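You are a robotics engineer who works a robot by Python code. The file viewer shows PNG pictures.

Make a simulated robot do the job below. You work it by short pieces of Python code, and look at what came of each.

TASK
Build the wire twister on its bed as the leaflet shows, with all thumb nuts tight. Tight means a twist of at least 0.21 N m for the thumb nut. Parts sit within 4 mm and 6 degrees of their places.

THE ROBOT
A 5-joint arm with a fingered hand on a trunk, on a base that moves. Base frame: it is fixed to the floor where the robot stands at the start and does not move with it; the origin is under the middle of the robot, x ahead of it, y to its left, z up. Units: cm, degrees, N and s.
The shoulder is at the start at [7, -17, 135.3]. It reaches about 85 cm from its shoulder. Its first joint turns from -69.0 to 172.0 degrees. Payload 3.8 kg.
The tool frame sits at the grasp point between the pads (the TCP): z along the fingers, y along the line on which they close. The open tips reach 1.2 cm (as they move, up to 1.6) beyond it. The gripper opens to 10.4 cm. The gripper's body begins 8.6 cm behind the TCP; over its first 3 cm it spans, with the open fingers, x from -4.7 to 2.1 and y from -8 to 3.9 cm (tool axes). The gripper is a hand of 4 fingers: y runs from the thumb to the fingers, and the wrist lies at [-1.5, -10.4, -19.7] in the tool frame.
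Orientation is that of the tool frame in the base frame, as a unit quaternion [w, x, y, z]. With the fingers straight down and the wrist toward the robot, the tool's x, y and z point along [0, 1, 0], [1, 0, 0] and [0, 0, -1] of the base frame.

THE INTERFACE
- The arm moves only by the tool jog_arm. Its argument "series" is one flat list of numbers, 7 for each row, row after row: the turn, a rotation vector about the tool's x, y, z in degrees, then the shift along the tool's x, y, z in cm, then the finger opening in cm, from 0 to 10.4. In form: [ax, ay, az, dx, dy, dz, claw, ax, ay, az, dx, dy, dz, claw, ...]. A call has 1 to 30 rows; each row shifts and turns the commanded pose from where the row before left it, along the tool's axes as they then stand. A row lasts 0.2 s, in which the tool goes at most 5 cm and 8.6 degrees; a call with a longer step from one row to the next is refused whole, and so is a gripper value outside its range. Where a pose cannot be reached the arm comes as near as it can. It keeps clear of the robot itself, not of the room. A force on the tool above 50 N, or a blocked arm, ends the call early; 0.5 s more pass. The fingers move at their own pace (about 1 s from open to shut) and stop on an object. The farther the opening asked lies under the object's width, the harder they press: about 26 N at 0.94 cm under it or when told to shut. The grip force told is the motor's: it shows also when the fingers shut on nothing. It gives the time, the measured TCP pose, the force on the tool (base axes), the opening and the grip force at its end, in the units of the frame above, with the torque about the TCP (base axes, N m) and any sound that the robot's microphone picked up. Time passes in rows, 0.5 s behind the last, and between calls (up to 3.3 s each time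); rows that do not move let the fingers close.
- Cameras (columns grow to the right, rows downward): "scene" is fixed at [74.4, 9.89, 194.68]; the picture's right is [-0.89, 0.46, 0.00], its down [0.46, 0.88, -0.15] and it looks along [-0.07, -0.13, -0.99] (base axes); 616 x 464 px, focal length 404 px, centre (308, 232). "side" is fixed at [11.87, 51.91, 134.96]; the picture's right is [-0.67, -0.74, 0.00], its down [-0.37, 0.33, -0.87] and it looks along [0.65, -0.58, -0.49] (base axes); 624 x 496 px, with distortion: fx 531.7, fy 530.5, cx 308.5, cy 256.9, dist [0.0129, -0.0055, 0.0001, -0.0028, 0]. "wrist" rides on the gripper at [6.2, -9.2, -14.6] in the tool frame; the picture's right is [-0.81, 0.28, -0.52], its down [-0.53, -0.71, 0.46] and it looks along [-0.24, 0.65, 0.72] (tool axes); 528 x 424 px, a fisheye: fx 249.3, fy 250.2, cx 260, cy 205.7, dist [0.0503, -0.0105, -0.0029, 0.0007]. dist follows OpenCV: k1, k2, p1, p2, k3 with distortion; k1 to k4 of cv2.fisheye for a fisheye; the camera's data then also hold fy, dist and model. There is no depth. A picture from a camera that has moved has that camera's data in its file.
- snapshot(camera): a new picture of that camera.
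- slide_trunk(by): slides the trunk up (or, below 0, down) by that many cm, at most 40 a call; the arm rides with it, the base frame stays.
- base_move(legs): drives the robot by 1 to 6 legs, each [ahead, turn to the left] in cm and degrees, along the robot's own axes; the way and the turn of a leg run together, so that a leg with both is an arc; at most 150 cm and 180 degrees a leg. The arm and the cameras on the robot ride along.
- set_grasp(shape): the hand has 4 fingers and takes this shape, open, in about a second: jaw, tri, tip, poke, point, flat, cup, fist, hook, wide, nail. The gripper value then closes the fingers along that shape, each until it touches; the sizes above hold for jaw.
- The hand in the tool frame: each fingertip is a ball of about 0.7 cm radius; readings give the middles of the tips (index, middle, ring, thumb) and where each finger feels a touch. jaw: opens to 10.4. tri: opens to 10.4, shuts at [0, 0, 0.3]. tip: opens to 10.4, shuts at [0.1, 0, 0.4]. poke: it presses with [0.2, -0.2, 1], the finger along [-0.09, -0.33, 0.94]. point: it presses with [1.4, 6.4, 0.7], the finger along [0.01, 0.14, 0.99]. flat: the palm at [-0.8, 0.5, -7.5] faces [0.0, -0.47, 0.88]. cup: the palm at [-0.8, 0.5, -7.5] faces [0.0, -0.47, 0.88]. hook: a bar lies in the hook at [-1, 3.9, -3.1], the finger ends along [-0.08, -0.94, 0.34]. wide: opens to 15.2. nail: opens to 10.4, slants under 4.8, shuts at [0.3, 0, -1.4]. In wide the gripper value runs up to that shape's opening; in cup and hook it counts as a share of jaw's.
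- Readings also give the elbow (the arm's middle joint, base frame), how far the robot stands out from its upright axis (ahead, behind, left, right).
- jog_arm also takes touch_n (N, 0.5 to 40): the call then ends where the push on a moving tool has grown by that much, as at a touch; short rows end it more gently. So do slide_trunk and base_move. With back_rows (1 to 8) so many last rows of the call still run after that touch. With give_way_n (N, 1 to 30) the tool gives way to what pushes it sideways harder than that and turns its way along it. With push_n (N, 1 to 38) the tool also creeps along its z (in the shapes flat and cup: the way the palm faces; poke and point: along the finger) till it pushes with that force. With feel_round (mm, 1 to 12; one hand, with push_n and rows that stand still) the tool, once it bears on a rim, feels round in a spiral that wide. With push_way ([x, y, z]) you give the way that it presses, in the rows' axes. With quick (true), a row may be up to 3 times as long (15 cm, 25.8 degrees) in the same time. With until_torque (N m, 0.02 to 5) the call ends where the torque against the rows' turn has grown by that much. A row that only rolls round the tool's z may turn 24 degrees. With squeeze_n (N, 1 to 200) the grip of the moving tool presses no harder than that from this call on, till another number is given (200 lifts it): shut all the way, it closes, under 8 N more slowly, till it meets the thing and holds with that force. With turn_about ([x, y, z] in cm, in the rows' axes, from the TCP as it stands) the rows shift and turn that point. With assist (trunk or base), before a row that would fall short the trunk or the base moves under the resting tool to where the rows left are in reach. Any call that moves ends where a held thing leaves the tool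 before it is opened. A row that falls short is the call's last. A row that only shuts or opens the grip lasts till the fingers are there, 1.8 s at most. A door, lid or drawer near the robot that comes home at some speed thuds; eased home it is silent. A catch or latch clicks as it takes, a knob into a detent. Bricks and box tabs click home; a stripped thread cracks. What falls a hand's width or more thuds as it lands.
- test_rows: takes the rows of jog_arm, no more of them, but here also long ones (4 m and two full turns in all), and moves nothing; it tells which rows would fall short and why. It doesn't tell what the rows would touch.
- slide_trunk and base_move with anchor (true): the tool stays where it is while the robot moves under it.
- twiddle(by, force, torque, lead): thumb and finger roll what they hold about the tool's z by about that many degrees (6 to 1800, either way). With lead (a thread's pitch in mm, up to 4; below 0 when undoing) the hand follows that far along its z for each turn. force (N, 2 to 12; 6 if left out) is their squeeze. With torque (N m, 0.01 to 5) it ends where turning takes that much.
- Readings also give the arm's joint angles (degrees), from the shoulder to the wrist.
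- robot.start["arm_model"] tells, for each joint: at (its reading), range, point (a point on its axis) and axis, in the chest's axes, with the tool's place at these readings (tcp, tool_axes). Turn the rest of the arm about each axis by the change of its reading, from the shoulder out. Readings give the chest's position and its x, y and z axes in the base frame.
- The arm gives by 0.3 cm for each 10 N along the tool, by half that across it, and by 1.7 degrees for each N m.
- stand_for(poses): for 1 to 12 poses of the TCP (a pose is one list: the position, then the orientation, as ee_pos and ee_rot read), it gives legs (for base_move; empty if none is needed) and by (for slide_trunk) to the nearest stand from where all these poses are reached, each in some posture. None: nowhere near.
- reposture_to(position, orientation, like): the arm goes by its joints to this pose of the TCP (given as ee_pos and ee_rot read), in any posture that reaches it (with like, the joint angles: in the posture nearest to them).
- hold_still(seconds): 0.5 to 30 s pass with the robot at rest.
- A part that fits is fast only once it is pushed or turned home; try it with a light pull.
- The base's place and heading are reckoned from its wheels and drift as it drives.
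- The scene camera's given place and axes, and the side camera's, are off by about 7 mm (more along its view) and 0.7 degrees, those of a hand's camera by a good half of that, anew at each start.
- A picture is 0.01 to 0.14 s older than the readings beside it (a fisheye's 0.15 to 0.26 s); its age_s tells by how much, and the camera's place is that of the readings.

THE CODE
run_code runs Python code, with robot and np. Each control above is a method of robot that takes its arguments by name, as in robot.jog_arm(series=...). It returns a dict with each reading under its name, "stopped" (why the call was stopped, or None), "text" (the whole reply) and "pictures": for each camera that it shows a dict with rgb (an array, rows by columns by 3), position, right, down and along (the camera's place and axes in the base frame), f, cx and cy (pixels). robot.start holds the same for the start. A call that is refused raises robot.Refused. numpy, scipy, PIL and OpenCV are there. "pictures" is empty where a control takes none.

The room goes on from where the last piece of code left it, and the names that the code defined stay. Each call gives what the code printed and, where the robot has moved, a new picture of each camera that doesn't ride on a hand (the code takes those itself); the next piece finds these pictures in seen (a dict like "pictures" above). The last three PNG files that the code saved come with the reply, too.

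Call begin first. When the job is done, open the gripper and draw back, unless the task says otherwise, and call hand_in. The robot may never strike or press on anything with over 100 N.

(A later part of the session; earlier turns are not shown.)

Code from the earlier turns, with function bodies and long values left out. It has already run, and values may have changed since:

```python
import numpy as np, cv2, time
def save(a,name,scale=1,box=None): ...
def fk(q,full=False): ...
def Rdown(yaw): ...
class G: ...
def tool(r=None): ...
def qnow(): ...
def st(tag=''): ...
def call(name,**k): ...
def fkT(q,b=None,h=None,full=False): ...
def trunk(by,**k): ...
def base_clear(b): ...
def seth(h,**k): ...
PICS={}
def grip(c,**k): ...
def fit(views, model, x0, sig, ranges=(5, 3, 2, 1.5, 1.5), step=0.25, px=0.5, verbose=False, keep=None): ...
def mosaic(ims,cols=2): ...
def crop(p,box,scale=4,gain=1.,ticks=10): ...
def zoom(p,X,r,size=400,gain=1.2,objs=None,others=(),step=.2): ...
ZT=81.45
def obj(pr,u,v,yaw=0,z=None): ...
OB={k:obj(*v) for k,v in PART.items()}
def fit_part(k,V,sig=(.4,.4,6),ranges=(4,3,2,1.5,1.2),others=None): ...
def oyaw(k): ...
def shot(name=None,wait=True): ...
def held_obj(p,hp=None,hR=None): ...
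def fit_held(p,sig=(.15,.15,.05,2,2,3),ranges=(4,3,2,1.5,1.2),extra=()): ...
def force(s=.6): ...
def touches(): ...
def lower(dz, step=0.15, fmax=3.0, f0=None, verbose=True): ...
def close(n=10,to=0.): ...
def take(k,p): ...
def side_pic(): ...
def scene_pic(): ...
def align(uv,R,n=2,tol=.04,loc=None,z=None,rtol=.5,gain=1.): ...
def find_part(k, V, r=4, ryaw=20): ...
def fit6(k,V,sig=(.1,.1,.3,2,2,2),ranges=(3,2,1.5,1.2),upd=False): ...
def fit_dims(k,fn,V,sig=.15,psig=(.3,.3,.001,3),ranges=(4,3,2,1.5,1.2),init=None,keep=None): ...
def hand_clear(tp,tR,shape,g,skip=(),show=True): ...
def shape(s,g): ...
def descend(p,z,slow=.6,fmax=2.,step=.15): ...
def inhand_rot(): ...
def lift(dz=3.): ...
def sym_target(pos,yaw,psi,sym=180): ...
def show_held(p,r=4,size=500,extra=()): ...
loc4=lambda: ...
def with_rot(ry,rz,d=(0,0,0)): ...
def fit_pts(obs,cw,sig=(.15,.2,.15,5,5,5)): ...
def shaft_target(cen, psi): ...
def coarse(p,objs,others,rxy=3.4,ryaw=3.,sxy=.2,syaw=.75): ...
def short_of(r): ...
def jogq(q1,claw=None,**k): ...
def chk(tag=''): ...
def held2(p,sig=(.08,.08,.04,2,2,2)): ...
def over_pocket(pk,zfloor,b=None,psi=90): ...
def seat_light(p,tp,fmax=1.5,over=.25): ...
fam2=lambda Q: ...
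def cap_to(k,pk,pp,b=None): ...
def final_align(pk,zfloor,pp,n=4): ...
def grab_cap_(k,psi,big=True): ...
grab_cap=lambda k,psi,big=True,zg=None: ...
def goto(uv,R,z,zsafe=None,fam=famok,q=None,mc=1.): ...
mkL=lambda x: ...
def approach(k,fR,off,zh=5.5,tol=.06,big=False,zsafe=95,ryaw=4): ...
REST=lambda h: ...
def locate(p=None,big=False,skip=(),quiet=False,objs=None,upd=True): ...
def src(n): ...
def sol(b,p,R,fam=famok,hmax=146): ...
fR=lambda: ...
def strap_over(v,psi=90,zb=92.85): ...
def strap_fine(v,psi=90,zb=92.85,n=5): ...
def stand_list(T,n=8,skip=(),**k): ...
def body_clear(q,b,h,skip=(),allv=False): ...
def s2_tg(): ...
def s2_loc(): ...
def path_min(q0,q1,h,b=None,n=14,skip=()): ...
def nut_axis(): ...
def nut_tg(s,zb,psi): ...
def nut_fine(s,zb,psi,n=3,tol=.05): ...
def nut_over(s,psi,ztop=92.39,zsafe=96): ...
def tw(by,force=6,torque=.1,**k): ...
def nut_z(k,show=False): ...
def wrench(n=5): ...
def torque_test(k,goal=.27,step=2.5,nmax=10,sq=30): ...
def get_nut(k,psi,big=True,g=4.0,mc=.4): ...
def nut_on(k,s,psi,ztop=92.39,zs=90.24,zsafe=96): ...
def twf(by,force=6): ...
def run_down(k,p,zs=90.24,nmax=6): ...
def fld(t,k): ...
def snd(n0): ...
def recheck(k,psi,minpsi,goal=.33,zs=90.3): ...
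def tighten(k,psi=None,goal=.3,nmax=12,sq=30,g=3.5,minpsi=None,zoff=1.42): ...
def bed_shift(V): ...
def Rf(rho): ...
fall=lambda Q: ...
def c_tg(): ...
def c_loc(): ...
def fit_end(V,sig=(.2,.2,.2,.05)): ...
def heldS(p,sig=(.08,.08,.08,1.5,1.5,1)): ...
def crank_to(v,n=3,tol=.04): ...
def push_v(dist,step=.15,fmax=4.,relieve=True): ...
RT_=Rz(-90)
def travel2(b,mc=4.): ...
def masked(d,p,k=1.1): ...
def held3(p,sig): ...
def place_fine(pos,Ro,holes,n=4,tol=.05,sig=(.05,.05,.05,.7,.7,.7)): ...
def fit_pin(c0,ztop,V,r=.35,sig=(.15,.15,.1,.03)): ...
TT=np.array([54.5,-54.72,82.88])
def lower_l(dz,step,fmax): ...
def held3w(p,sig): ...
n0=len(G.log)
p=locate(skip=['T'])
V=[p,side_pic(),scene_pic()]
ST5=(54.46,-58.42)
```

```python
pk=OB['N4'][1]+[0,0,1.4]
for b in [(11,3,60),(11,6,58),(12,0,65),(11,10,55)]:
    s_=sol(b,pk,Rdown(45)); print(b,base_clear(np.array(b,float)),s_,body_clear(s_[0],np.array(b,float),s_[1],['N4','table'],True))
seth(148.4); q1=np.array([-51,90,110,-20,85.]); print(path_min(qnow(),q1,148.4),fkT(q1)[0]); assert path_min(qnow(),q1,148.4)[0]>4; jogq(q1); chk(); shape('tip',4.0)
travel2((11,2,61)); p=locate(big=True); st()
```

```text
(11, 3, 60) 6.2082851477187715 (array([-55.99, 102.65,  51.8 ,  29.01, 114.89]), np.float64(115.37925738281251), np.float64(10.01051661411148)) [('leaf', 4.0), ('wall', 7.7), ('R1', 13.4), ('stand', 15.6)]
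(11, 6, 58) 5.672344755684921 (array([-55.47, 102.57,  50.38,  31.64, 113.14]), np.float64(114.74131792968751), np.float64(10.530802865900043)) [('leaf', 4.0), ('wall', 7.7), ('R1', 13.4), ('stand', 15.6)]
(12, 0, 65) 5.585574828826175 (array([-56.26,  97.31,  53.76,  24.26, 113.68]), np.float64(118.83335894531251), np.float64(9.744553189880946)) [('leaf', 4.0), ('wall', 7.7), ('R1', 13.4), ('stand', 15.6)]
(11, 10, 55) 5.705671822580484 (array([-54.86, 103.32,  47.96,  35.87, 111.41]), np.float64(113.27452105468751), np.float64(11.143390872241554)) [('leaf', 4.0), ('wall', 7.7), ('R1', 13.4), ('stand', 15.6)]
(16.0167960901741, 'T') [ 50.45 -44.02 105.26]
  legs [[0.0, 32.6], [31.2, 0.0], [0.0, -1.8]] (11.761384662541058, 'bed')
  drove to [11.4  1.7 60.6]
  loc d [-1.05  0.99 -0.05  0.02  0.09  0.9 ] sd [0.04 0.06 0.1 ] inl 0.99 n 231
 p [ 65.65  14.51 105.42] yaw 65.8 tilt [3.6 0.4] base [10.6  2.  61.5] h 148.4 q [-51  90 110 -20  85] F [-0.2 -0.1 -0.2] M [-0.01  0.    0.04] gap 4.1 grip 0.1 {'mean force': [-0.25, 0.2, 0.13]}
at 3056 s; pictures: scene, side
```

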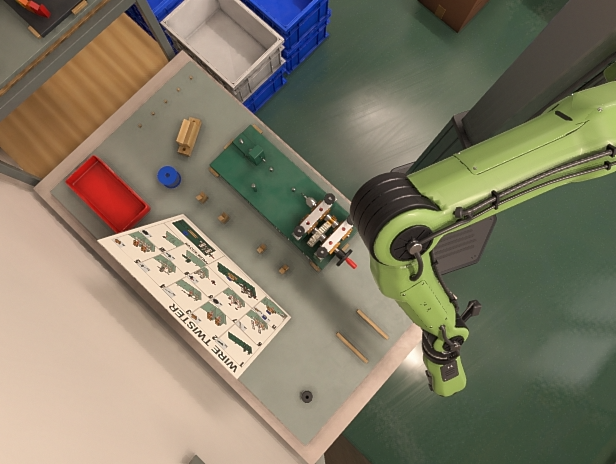

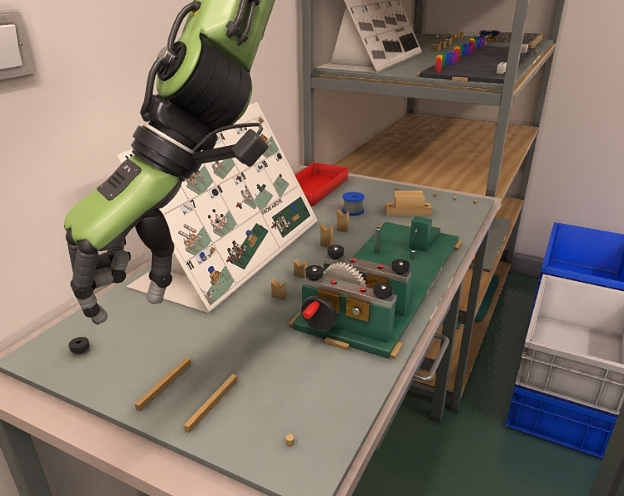

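```python
R=Rdown(45); print(goto(OB['N4'][1],R,92,zsafe=97,mc=2.5)); p=shot(); find_part('N4',[p],1.5,0)
def rel_loc(k,sig=(.3,.3,.01)):
    def f():
        p=shot(); fit_part(k,[p],sig=sig,ranges=(3,2,1.5,1.2)); return p
    return f
tg=lambda:(OB['N4'][1]-R@[0,-.05,1.4],R)
p=align(tg,None,2,tol=.1,loc=rel_loc('N4')); trunk(87.9-tool()[0][2],touch_n=3); p=align(tg,None,4,tol=.05,loc=rel_loc('N4')); print(OB['N4'][1])
G.f0=np.zeros(3); d,f=descend(p,ZT+1.45); assert f[2]<2; p=shot(); close(8); take('N4',p); fit_held(shot(),(.15,.15,.02,.05,.05,.01)); lift(4); p=shot(); fit_held(p,(.08,.08,.03,3,3,.01)); print(G.hp,inhand_rot()); show_held(p,3.5,500)
```

```text
(6.827533989004296, 'leaf')
  found N4 [92.54  2.58 81.45] yaw -0.0 inl 0.96 n 71
  align (0.17 0.11) (-0.02 -0.00) rot [0.02 0.09 0.21] z 91.95 inl 0.99
  align (-0.02 0.03) rot [0.02 0.05 0.21] z 87.95 inl 0.99
[92.6   2.61 81.45]
  lower 0.15:0.1 0.30:-0.3 0.45:0.4 0.60:0.2 f [0.  0.3 0.2] z 82.87
  closed gap 2.44 grip 8.3 F [-0.   0.   0.1] {'touch': [[0.19, 1.36, 0.36], None, None, [-0.09, -1.43, 0.23]]} [[-0.03, 1.78, 0.41], [-0.8, -0.29, -5.95], [-2.51, -0.35, -6.62], [0.05, -1.93, 0.31]]
  held d [-0.09 -0.15  0.   -0.   -0.    0.  ] sd [0.01 0.03 0.02 0.05 0.05 0.01] inl 0.81 n 35
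  lifted, load [-0.1  0.1 -0.6] gap 2.47 {'touch': [[0.07, 1.43, 0.45], None, None, [-0.24, -1.61, 0.27]]}
  held d [-0.07  0.02 -0.01  0.06 -1.26 -0.  ] sd [0.04 0.04 0.03 1.5  1.37 0.01] inl 0.81 n 35
[-0.1  -0.09  1.41] [-0.9 -0.8 45.2]
at 3083 s; pictures: scene, side, a.png
```

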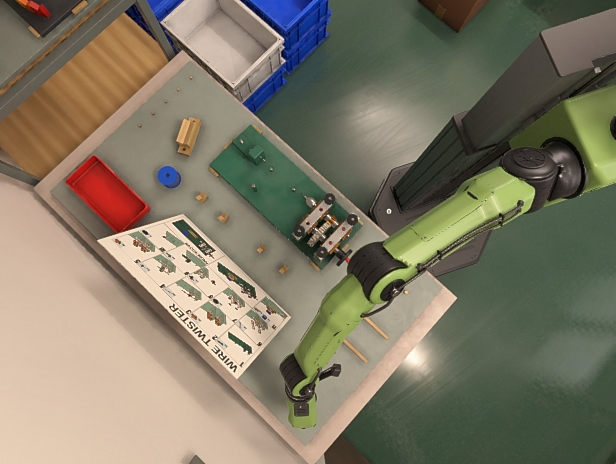

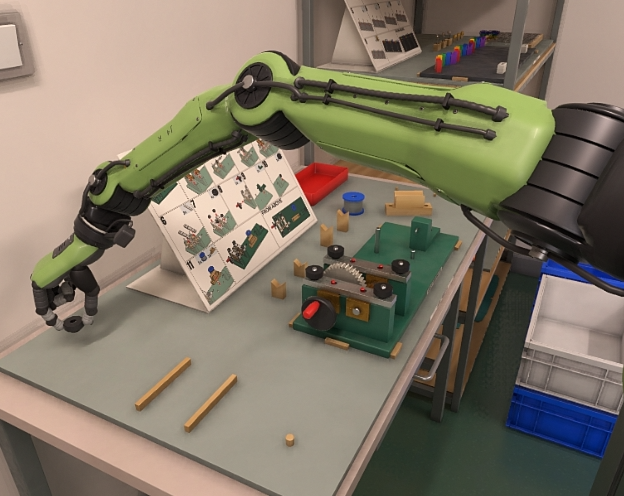

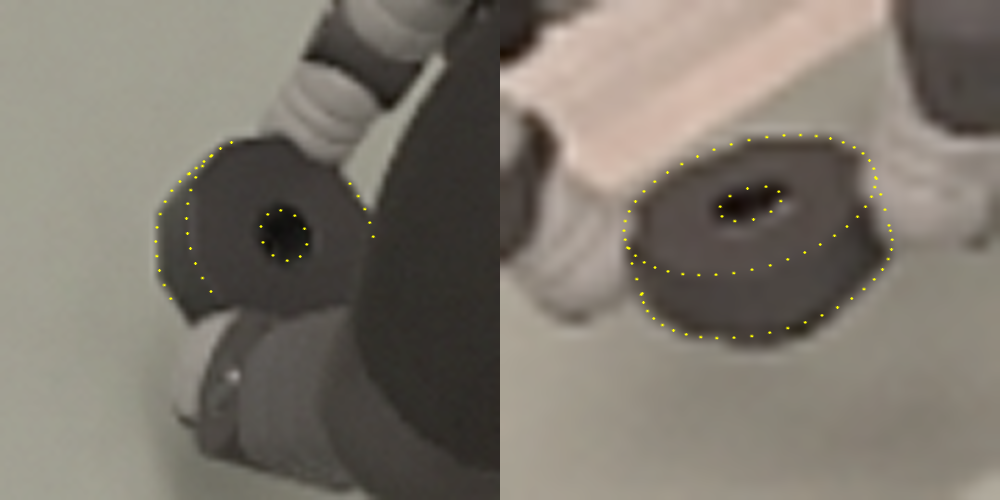

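```python
trunk(14); q1=np.array([-52,95,90,0,90.]); h=max(G.r['chest position'][2],101-fk(q1)[0][2]); print(h,path_min(qnow(),q1,h)); assert path_min(qnow(),q1,h)[0]>4; seth(h); jogq(q1); chk(); st()
travel2((-3,-25,28)); p=locate(big=True); st()
_held2=held2
def held2(p,sig=(.08,.08,.04,2,2,2)): return fit_held(p,sig,ranges=(2,1.5,1.2))
tp,tR=nut_tg(ST5,91,25); print(goto(tp,tR,93,zsafe=98,mc=2)); p=locate(big=True); held2(p,(.08,.08,.02,2,2,.01)); 
def fit_stud(V):
    mk=lambda x:([('c',(0,0,0),(0,0,1.9+x[2]),.36+x[3])],np.array([ST5[0]+x[0],ST5[1]+x[1],84.15]),np.eye(3))
    x,sd,inl,n=fit(V,lambda x:[(c,[mk(x)],[held_obj(c),OB['T']] if 'tool' in c else [OB['T']]) for c in V],np.zeros(4),(.15,.15,.1,.02),ranges=(2,1.5,1.2),step=.1); print('  stud',x,'sd',sd,'inl %.2f n %d'%(inl,n)); return mk(x)
p=align(tp,tR,2,tol=.1); o=fit_stud([p]); save(zoom(p,np.array([*ST5,86]),6,800,objs=[o,OB['T']],gain=1.5),'a.png')
```

```text
143.28792595470162 (8.422175945048357, 'wall')
 p [ 75.44  11.64 100.96] yaw 65.5 tilt [ 3.5 -0.2] base [10.6  2.1 61.5] h 143.4 q [-52  95  90   0  90] F [ 0.3  0.6 -0.8] M [-0.03  0.03  0.  ] gap 2.44 grip 7.4 {'touch': [[0.17, 1.39, 0.35], None, None, [-0.12, -1.56, 0.29]]}
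  legs [[0.0, 1.8], [-30.3, 0.0], [0.0, -35.3]] (7.6320114990943155, 'bed')
  drove to [ -2.9 -24.9  27.4]
  loc d [ 0.1   0.13 -0.03  0.02 -0.06 -0.08] sd [0.02 0.02 0.02] inl 0.84 n 1239
 p [ 56.33 -53.11 101.01] yaw 31.3 tilt [ 2.4 -2.1] base [ -2.8 -24.7  27.4] h 143.4 q [-52  95  90   0  90] F [ 0.7  0.6 -0.3] M [-0.01 -0.02  0.01] gap 2.41 grip 8.4 {'mean force': [-0.21, 0.16, 0.03], 'touch': [[0.12, 1.36, 0.36], None, None, [-0.1, -1.47, 0.28]]}
(4.862774513983676, 'T')
  loc d [ 0.07  0.06  0.07 -0.1  -0.09 -0.03] sd [0.01 0.01 0.02] inl 0.82 n 1049
  held d [ 0.04  0.04 -0.    0.7  -1.01  0.  ] sd [0.03 0.03 0.02 1.21 1.1  0.01] inl 0.92 n 41
  align (-0.05 -0.15) (-0.05 0.01) rot [ 0.08 -0.37 -0.06] z 93.07 inl 0.82
  stud [-0.07  0.05 -0.02  0.  ] sd [0.04 0.02 0.08 0.01] inl 0.91 n 21
at 3098 s; pictures: scene, side, a.png
```

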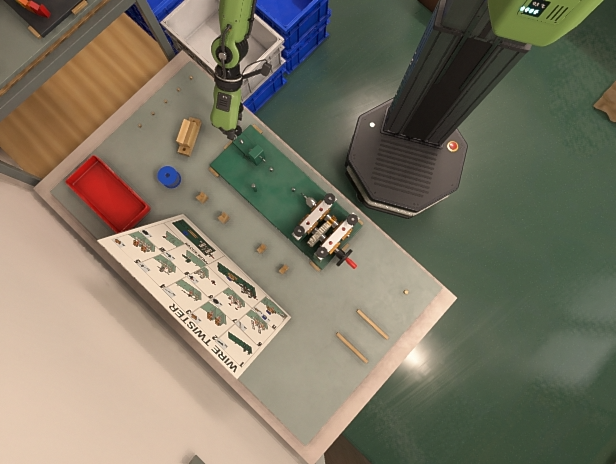

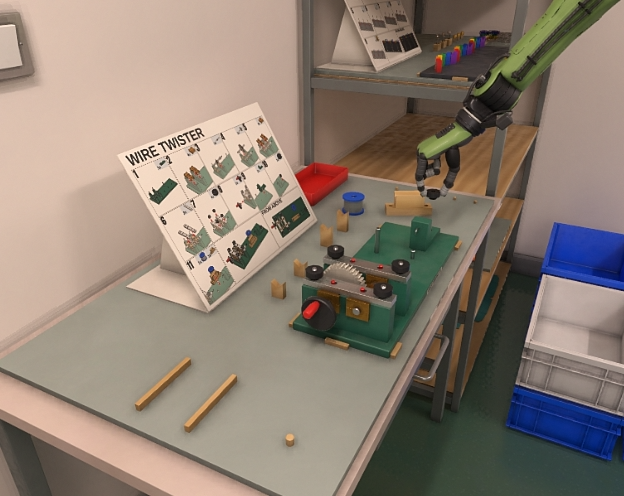

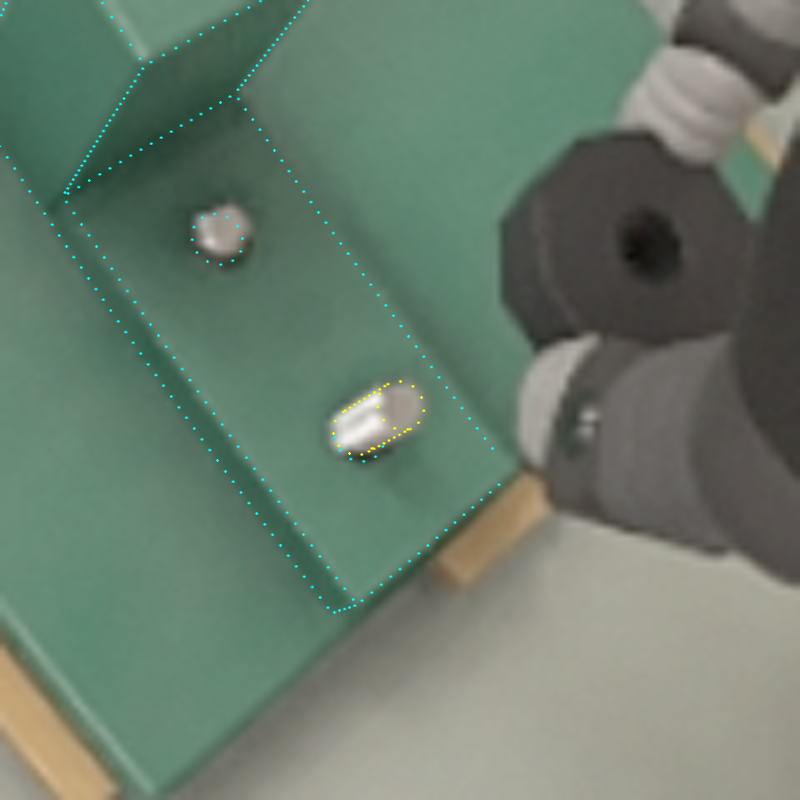

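```python
ST5=(54.43,-58.39); tp,tR=nut_tg(ST5,86.5,25); trunk(tp[2]-p['tool'][0][2],touch_n=3); chk(); p=nut_fine(np.array(ST5),86.5,25); G.f0=force(1.5); z0=held_obj(p)[1][2]; d,f=lower(z0-84.15-.3,.12,1.3,f0=G.f0); p=locate(quiet=True); held2(p,(.06,.06,.06,4,4,.01)); ho=held_obj(p)
print('  nut at',ho[1],'above seat %.2f'%(ho[1][2]-84.15),np.degrees(ho[2][:2,2]),touches()); save(mosaic([zoom(c,ho[1]+[0,0,.7],3.5,600,objs=[ho],gain=1.6) for c in (p,scene_pic())]),'a.png')
```

```text
held d [-0.04 -0.03  0.   -0.38  0.7  -0.  ] sd [0.03 0.04 0.04 1.16 1.04 0.01] inl 0.91 n 44
  nut off [ 0.08 -0.07] z 86.54 tilt [-0.1  1.6] hp [-0.1  -0.08  1.42] 2.48
  align (-0.07 0.08) (-0.02 0.02) rot [ 0.08 -0.25 -0.01] z 87.92 inl 0.82
  held d [-0.01 -0.01  0.    0.13 -0.11  0.  ] sd [0.03 0.04 0.04 1.15 1.02 0.01] inl 0.87 n 42
  nut off [-0.   -0.05] z 86.50 tilt [0.  1.7] hp [-0.11 -0.08  1.42] 2.48
  lower 1.08:0.2 1.20:-0.3 1.32:0.1 1.44:0.1 1.56:-0.4 1.68:-0.6 1.80:1.9 f [-0.3  0.3  1.9] z 85.85
  held d [ 0.04  0.02 -0.   -0.03 -1.62 -0.  ] sd [0.03 0.04 0.05 1.69 1.29 0.01] inl 0.86 n 37
  nut at [ 54.47 -58.4   84.71] above seat 0.56 [-0.76  3.17] {'touch': [[0.1, 1.25, 0.26], None, None, [-0.02, -1.41, 0.19]]}
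at 3125 s; pictures: scene, side, a.png
```

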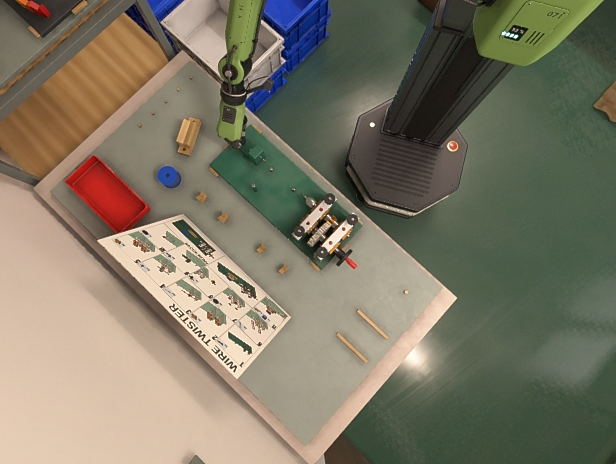

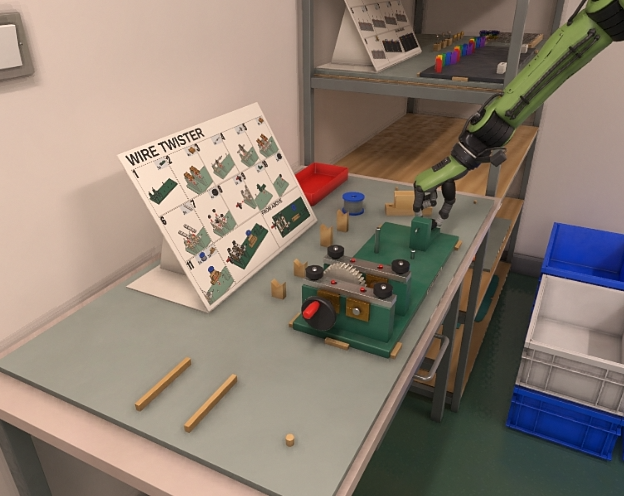

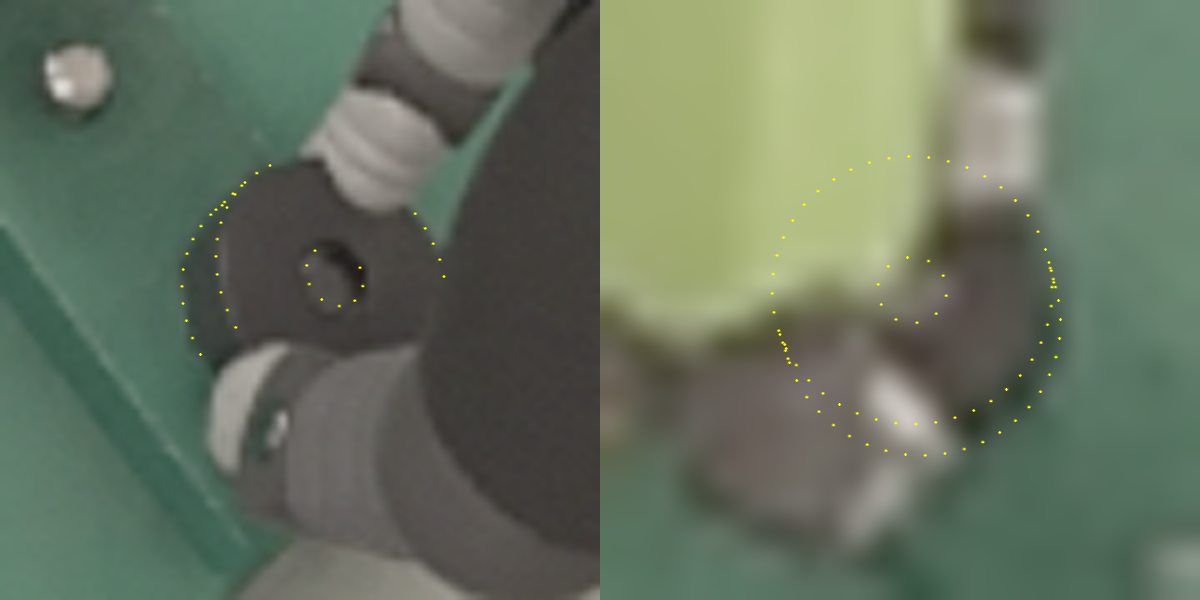

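```python
def nut_z(k,show=False):
    p=locate(quiet=True,skip=[k]); fit6(k,[p],(.02,.02,.3,.3,.3,.01),upd=True); print('  ',k,OB[k][1],'tool',p['tool'][0],tool()[0][2].round(2))
    if show: save(zoom(p,OB[k][1]+[0,0,1],3.5,600,objs=[OB[k]],gain=1.6),'a.png')
    return p
n0=len(G.log); trunk(.05); p=run_down('N4',p,zs=84.15); print(snd(n0))
```

```text
tw {'touch': [[0.52, 1.45, 0.33], None, None, [-0.37, -1.5, 0.29]], 'fingers rolled': 363.0, 'strokes': 10} M [0.01, -0.01, -0.04] F [-0.9, 0.4, -0.5] gap 2.61 yaw 25 t 3146.0
  fit6 N4 [-0.    0.02 -0.21 -0.14 -0.08 -0.  ] sd [0.02 0.01 0.04 0.29 0.29 0.01] inl 0.74 n 37
   N4 [ 54.47 -58.37  84.5 ] tool [ 54.5  -58.3   86.15] 86.05
  tw {'fingers rolled': 359.0, 'strokes': 10} M [-0.02, 0.0, -0.03] F [0.2, -0.4, 0.0] gap 3.0 yaw 25 t 3169.8
  fit6 N4 [-0.    0.01 -0.2  -0.1  -0.09  0.  ] sd [0.02 0.01 0.04 0.28 0.29 0.01] inl 0.82 n 45
   N4 [ 54.47 -58.36  84.3 ] tool [ 54.49 -58.27  85.86] 85.8
  tw {'fingers rolled': 358.0, 'strokes': 10} M [-0.01, 0.02, 0.02] F [0.2, -0.7, 0.3] gap 3.07 yaw 25 t 3193.7
  fit6 N4 [-0.    0.   -0.17 -0.04 -0.1   0.  ] sd [0.02 0.01 0.04 0.28 0.29 0.01] inl 0.78 n 41
   N4 [ 54.47 -58.36  84.14] tool [ 54.5  -58.3   85.65] 85.62
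  tw {'stopped': 'it turns too hard, or the strokes slip, at about 0.23 N m', 'fingers rolled': 61.0, 'strokes': 2} M [0.0, -0.02, 0.0] F [-0.1, -0.1, 0.0] gap 3.77 yaw 25 t 3202.2
  fit6 N4 [-0.    0.   -0.   -0.04 -0.11  0.  ] sd [0.02 0.01 0.04 0.28 0.29 0.01] inl 0.87 n 47
   N4 [ 54.47 -58.35  84.14] tool [ 54.51 -58.31  85.51] 85.45
[]
at 3203 s; pictures: scene, side, a.png
```

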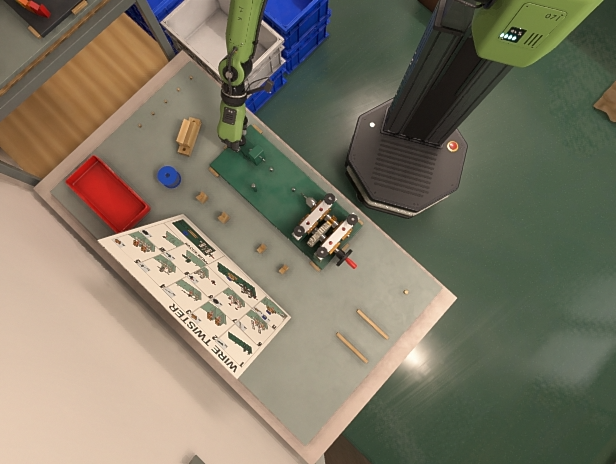

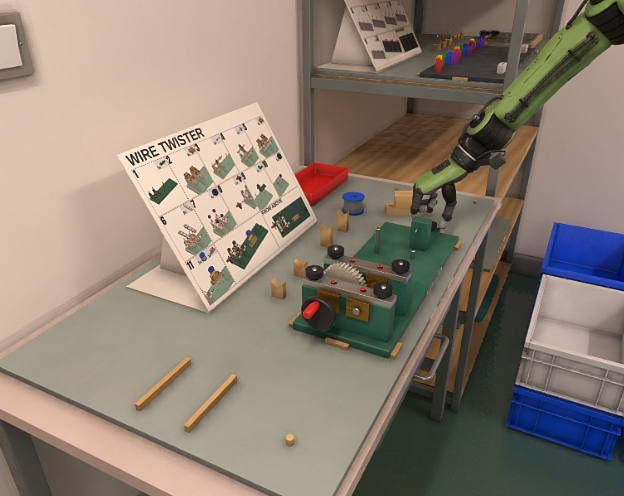

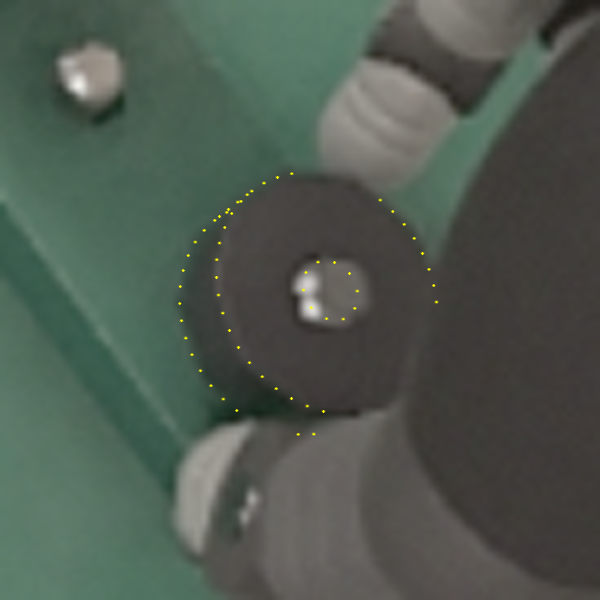

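```python
hand_clear(OB['N4'][1]+[0,0,1.42],Rdown(38),'tip',3.5,['N4'])
ok=tighten('N4',38,goal=.34,nmax=14,minpsi=3); print(ok); p=nut_z('N4',True)
```

```text
clear [('T', 0.28), ('bed', 1.35), ('GU', 11.31)]
  align (-0.08 0.02) (-0.04 0.01) rot [-0.08  0.24  0.12] z 85.61 inl 0.82
  free None
  turn:Mz 0:0.07 4:0.22[2] 7:0.11[4] 11:0.03[5] 16:0.07[5] 21:0.20[7] 24:0.25[10] F [ 2.1 -9.8  1.9] {'touch': [[0.0, 1.27, 0.43], None, None, [0.04, -1.42, 0.14]]} gap 1.94
  open M [ 0.01 -0.01  0.03] {} sounds []
False
  fit6 N4 [-0.    0.01  0.09 -0.06 -0.14  0.  ] sd [0.02 0.01 0.04 0.28 0.29 0.01] inl 0.81 n 61
   N4 [ 54.46 -58.35  84.22] tool [ 54.72 -58.91  85.63] 85.56
at 3233 s; pictures: scene, side, a.png
```

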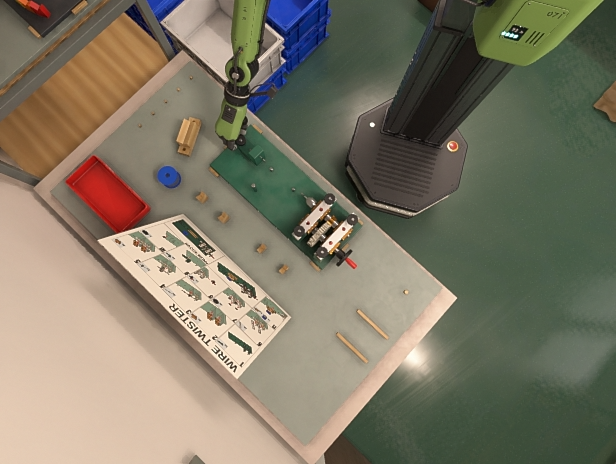

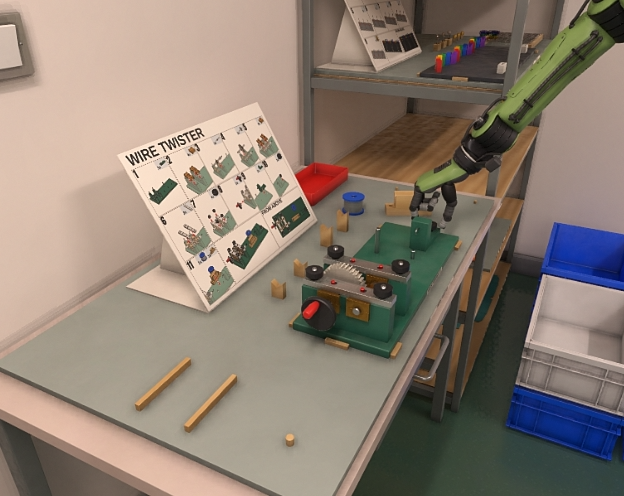

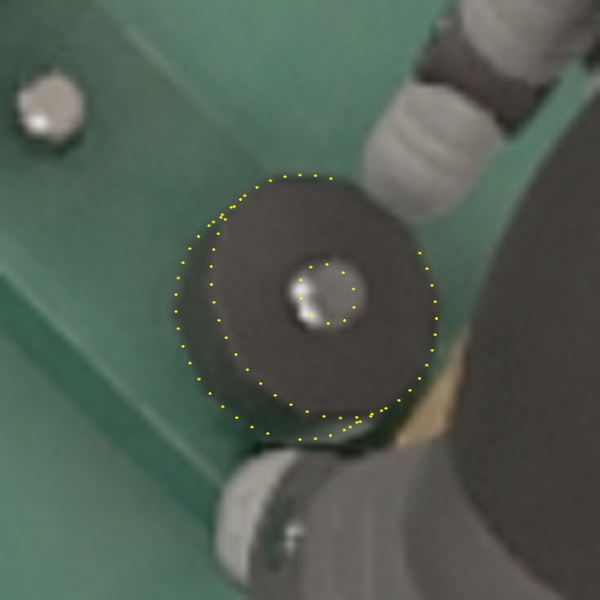

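```python
OB['N4']=obj(OB['N4'][0],54.47,-58.35,0,84.15); n0=len(G.log)
p=align(OB['N4'][1],Rdown(20),4,tol=.05,z=84.15+1.42,loc=lambda:locate(quiet=True,skip=['N4']))
r=twf(100,8.5); print(snd(n0))
ok=tighten('N4',36,goal=.32,nmax=14,minpsi=3); print(ok); p=nut_z('N4',True)
```

```text
align (-0.25 0.56) (0.34 -0.71) (0.03 -0.08) (-0.01 0.01) rot [-0.22 -0.09 -0.01] z 85.54 inl 0.83
  tw {'stopped': 'it turns too hard, or the strokes slip, at about 0.25 N m', 'fingers rolled': 56.0, 'strokes': 2} M [-0.01, -0.03, 0.04] F [-0.2, -0.3, 0.0] gap 3.21 yaw 20 t 3246.8
[]
  align (0.06 0.07) (0.02 -0.06) rot [0.   0.1  0.02] z 85.55 inl 0.82
  free None
  turn:Mz 0:0.04 5:0.21[2] 7:0.29[1] 9:0.30[1] 12:0.34[2] (0.302) F [ 0.3 -2.6  0.3] {'touch': [[0.05, 1.5, 0.4], None, None, [0.15, -1.39, 0.3]]} gap 1.99
  open M [-0.01  0.01  0.  ] {} sounds []
True
  fit6 N4 [ 0.    0.01  0.02 -0.11 -0.09 -0.  ] sd [0.02 0.01 0.04 0.28 0.29 0.01] inl 0.79 n 42
   N4 [ 54.47 -58.34  84.17] tool [ 54.47 -58.33  85.6 ] 85.51
at 3273 s; pictures: scene, side, a.png
```

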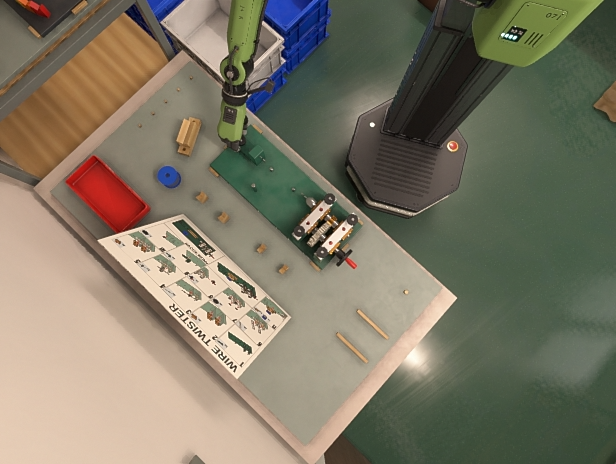

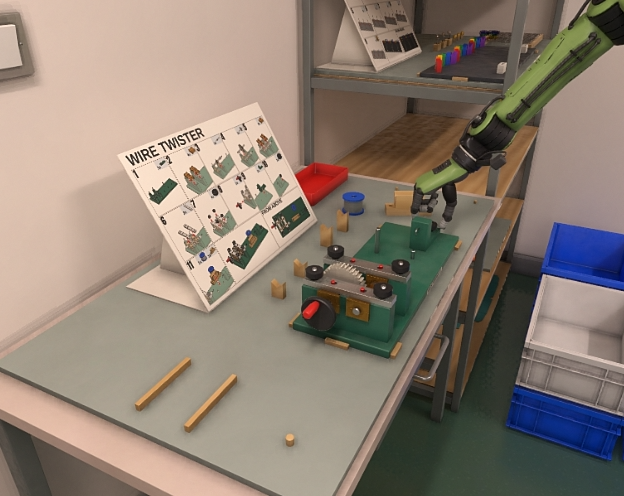

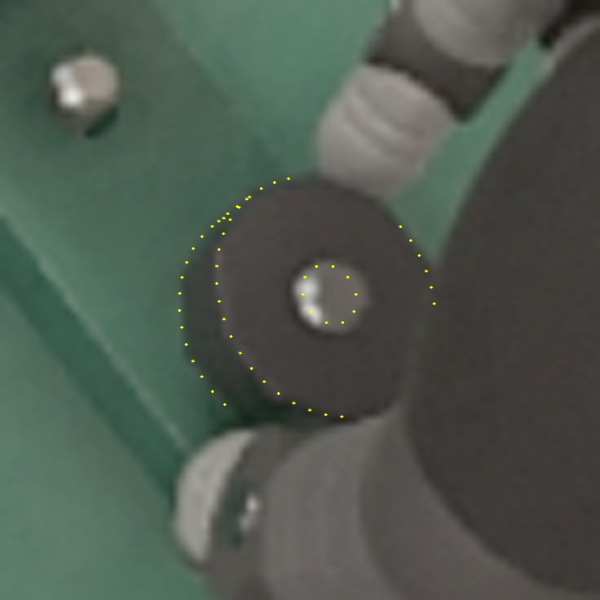

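```python
trunk(1); trunk(10); print(OB['GU']); V=[]
for uv,psi,z in [((60,-66),25,97),((62,-75),10,95)]:
    try: print(goto(uv,Rdown(psi),z,zsafe=96,mc=2.5)); V.append(locate(big=True))
    except Exception as e: print(e)
d=side_pic(); s=scene_pic(); c0=OB['GU'][1]+[0,0,2.5]
save(mosaic([zoom(c,c0,7,600,gain=1.4) for c in V+[d,s]],2),'a.png')
save(mosaic([crop(PICS['L5'],(40,60,160,160),6),crop(PICS['L4'],(40,30,170,230),3.4),crop(PICS['L3'],(0,70,150,280),3.3)],3),'b.png')
```

```text
([('b', (np.float64(-5.462509699044742), np.float64(-1.5733564445361656), 0), (np.float64(5.462509699044742), np.float64(1.5733564445361656), np.float64(1.9181394447582825))), ('b', (np.float64(-3.5), np.float64(-1.2), np.float64(1.9181394447582825)), (np.float64(3.5), np.float64(1.2), np.float64(4.4))), ('o', (-4.285, 0, np.float64(1.9191394447582824)), (-4.285, 0, np.float64(2.9181394447582827)), np.float64(0.4170749352184532)), ('o', (4.285, 0, np.float64(1.9191394447582824)), (4.285, 0, np.float64(2.9181394447582827)), np.float64(0.4170749352184532))], array([ 63.3 , -71.01,  81.45]), array([[ 0.89, -0.46,  0.  ],
       [ 0.46,  0.89,  0.  ],
       [ 0.  ,  0.  ,  1.  ]]))
  fell short (2.3, 0.0, "row 4 (row 4: the arm can't take that pose from this posture; short by 2.3 cm and 0.0 degrees)")
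(7.975394100316613, 'T')
  loc d [ 0.07  0.07 -0.02  0.06 -0.15  0.13] sd [0.02 0.01 0.03] inl 0.84 n 732
(7.207941227918241, 'rack')
  loc d [ 0.13 -0.01 -0.11  0.17  0.03  0.14] sd [0.03 0.02 0.05] inl 0.78 n 420
at 3283 s; pictures: scene, side, a.png
```

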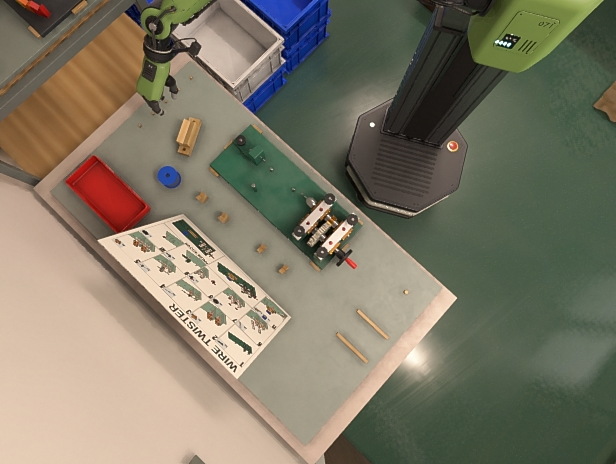

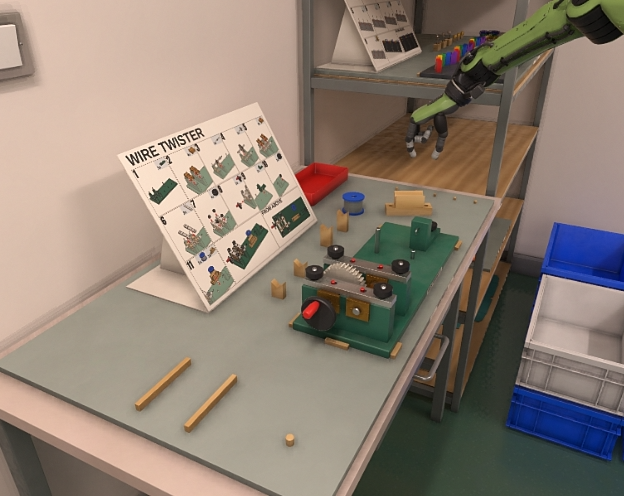

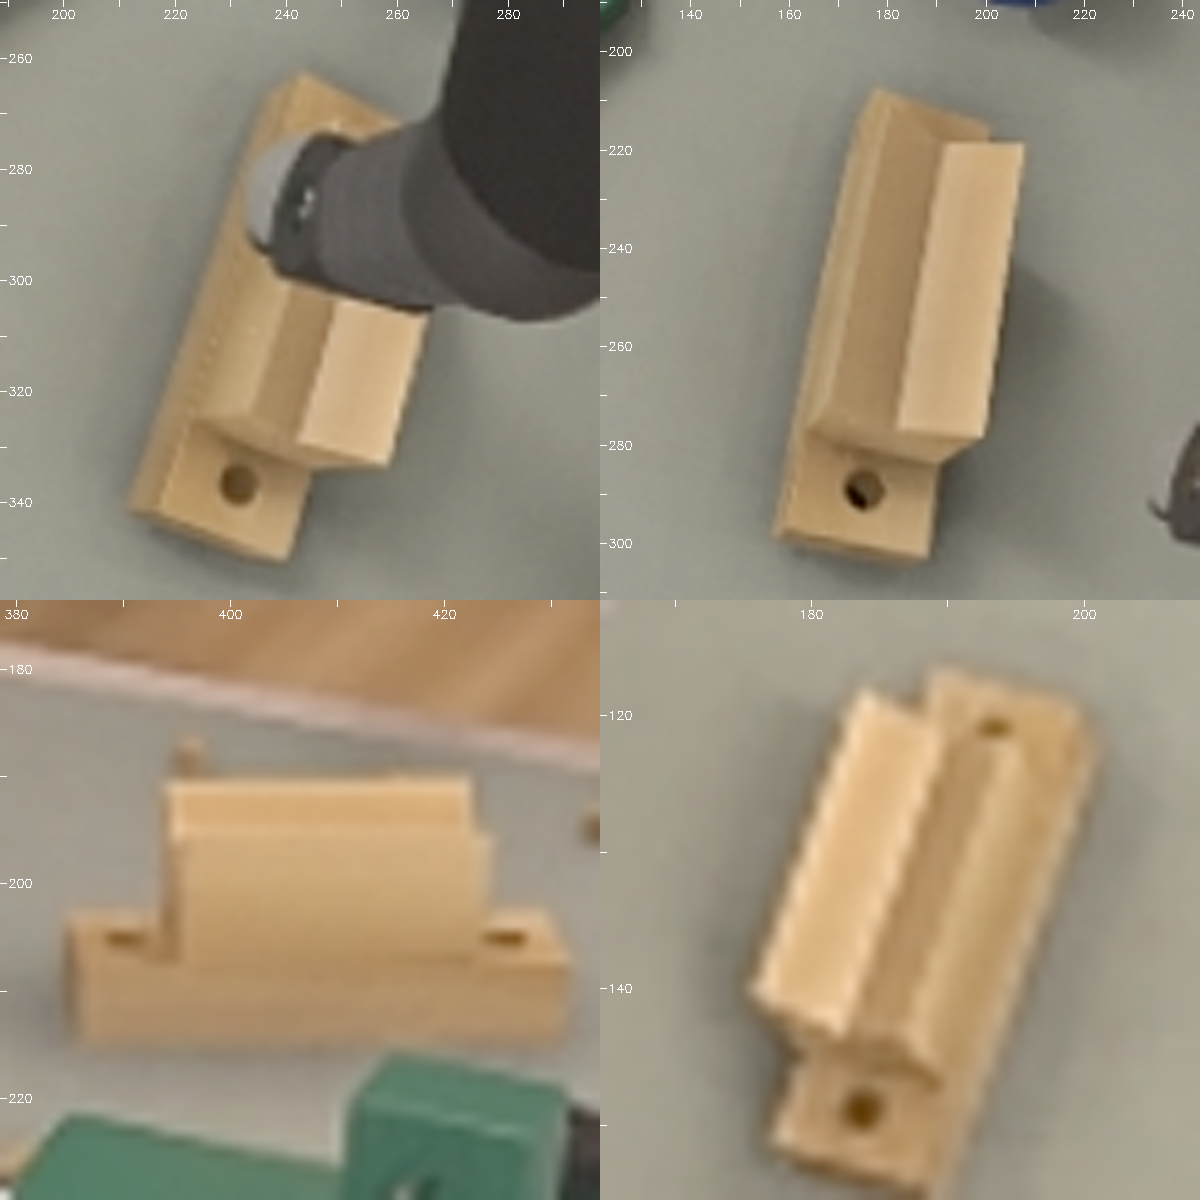

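```python
t=open('lib8.py').read(); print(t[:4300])
im=mosaic([crop(PICS['L5'],(40,60,160,160),6),crop(PICS['L4'],(40,30,170,230),3),crop(PICS['L3'],(0,70,150,280),3)],3); save(im,'c.png')
```

```text
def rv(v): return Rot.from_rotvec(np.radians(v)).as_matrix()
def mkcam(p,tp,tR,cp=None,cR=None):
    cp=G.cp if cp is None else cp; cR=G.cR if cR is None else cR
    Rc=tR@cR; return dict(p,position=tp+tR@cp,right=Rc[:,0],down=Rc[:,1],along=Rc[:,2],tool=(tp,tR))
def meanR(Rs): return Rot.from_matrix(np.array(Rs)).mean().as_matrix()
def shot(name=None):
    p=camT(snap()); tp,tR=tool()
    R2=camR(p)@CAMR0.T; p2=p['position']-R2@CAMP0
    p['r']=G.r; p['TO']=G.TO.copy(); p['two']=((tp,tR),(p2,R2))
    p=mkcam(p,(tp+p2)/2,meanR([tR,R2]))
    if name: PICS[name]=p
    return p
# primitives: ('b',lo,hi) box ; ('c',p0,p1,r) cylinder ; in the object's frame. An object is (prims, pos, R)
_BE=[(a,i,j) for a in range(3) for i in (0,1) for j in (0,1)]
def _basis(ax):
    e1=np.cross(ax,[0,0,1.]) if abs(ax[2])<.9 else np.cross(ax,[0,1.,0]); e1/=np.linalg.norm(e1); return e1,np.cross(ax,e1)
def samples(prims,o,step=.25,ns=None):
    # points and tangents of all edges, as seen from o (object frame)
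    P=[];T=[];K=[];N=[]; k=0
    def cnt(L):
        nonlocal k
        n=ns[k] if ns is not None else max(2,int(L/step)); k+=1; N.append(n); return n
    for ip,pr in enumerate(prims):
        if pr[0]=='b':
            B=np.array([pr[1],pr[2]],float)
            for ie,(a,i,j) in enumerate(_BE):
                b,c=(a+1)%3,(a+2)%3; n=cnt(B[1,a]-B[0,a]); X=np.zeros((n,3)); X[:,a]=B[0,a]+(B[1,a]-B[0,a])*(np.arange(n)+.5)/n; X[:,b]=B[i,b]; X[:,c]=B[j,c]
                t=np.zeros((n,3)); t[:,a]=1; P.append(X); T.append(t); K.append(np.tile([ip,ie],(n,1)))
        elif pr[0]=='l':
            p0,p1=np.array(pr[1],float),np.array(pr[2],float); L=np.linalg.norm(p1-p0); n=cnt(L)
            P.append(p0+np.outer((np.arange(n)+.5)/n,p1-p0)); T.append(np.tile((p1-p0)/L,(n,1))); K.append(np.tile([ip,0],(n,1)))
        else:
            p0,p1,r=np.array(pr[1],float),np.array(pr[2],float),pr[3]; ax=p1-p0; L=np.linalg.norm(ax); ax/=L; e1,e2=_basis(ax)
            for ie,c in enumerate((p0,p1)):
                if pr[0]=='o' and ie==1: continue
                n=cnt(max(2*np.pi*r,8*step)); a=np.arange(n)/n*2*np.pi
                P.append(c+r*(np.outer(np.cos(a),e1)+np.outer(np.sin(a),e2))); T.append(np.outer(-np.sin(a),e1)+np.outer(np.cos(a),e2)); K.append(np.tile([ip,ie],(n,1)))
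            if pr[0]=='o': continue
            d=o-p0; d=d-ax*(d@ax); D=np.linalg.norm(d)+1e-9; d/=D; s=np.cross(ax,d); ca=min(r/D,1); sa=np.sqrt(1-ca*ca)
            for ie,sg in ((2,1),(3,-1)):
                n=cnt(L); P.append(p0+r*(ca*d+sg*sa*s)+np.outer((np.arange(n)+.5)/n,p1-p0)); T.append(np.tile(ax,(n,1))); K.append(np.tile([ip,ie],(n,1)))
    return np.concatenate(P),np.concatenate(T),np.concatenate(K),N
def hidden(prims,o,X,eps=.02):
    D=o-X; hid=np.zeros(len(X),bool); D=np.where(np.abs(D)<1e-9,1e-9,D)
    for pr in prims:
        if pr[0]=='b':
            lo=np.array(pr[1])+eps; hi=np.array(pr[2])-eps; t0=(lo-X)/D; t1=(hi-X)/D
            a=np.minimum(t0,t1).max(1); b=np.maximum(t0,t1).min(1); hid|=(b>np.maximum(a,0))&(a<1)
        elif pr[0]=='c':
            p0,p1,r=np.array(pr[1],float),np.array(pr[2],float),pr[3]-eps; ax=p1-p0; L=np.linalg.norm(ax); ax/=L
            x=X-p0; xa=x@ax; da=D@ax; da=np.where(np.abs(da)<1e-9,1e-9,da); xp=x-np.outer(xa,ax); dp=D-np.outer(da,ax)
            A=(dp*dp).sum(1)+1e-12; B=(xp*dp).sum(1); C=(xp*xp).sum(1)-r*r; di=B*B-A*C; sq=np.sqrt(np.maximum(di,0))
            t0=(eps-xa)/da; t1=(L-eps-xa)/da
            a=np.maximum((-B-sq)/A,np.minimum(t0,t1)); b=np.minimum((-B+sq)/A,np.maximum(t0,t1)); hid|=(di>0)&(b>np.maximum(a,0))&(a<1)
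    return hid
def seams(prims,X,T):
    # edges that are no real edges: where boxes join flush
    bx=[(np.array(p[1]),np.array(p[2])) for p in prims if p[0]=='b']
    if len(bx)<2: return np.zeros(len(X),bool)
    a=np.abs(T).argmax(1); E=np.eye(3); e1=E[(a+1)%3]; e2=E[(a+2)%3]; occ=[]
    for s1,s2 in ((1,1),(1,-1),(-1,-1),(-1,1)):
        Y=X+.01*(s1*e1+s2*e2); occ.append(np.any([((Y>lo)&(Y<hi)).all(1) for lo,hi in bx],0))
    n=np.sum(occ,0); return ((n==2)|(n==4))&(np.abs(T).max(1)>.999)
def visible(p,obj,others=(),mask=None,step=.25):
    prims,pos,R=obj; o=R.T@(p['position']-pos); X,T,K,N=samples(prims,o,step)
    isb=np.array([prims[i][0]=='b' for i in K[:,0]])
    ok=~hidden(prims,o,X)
at 3283 s; pictures: none, as the robot has not moved
```

```python
def guide2(hl=5.46,hw=1.57,h=1.92,ul=3.4,hv=4.0,uh=5.2,w=1.45,a=4.285,r=.45):
    P=[('b',(-hl,-hw,0),(hl,hw,h)),('b',(-ul,-hw,h),(ul,hw,hv))]+[('o',(s*a,0,h+.001),(s*a,0,h+1),r) for s in(-1,1)]+[('l',(-ul,0,hv+.01),(ul,0,hv+.01))]
    for s in(-1,1):
        P+=[('l',(-ul,s*w,uh),(ul,s*w,uh))]+[('l',(t*ul,0,hv+.01),(t*ul,s*w,uh)) for t in(-1,1)]+[('l',(t*ul,s*hw,hv),(t*ul,s*w,uh)) for t in(-1,1)]
    return P
OB['GU']=(guide2(),)+OB['GU'][1:]; VV=V+[d,s]; keep=lambda io,K,X:~((K[:,0]==1)&(X[:,2]>X[K[:,0]==1,2].max()-1e-6))
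fit_dims('GU',guide2,VV,sig=np.array([.1,.1,.1,.2,.4,.4,.2,.1,.05]),ranges=(5,4,3,2,1.5,1.2),keep=keep)
save(mosaic([zoom(c,c0,7,600,gain=1.2,objs=[OB['GU']]) for c in VV],2),'a.png')
print(im.shape); from PIL import Image; Image.fromarray(im).save('leaf11.png')
for psi in (oyaw('GU')-90,oyaw('GU')+90):
    print(psi); tp=OB['GU'][1]+[0,0,3.3]; hand_clear(tp,Rdown(psi),'tri',4.4,['GU']); stand_list([(tp,Rdown(psi))],4,skip=['table','GU'],hmax=137,fam=fall)
```

```text
GU [ 63.3  -70.95  81.45] yaw 27.5 inl 0.96 {'hl': 5.45, 'hw': 1.57, 'h': 2.01, 'ul': 3.36, 'hv': 4.22, 'uh': 5.27, 'w': 1.58, 'a': 4.27, 'r': 0.43}
(630, 2160, 3)
-62.4735661461327
  clear [('bed', 6.77), ('T', 8.41), ('SP', 9.06)]
[ -4. -33.  20.] base clear 29.1 [([25, 38, 59, -75, 69], 129, 16, '7.5 bed')]
[  5. -24.  10.] base clear 20.7 [([19, 35, 57, -62, 65], 136, 16, '7.5 bed')]
[-10. -42.  30.] base clear 22.6 [([29, 41, 57, -81, 73], 126, 14, '7.5 bed')]
[  2. -45.  30.] base clear 19.6 [([3, 37, 78, -82, 90], 136, 26, '7.5 bed')]
117.5264338538673
  clear [('bed', 6.28), ('SP', 7.82), ('T', 8.14)]
[  8. -51.  20.] base clear 13.5 [([-52, 133, 80, 65, 48], 111, 13, '2.9 rack')]
[ 20. -60.  20.] base clear 4.5 [([-50, 134, 113, 32, 50], 116, 13, '-5.7 rack')]
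[ 11. -39.  10.] base clear 15.8 [([-57, 135, 68, 77, 39], 110, 8, '5.8 rack')]
[ -1. -60.  40.] base clear 5.6 [([-57, 119, 63, 69, 52], 114, 8, '2.5 rack')]
at 3283 s; pictures: a.png
```

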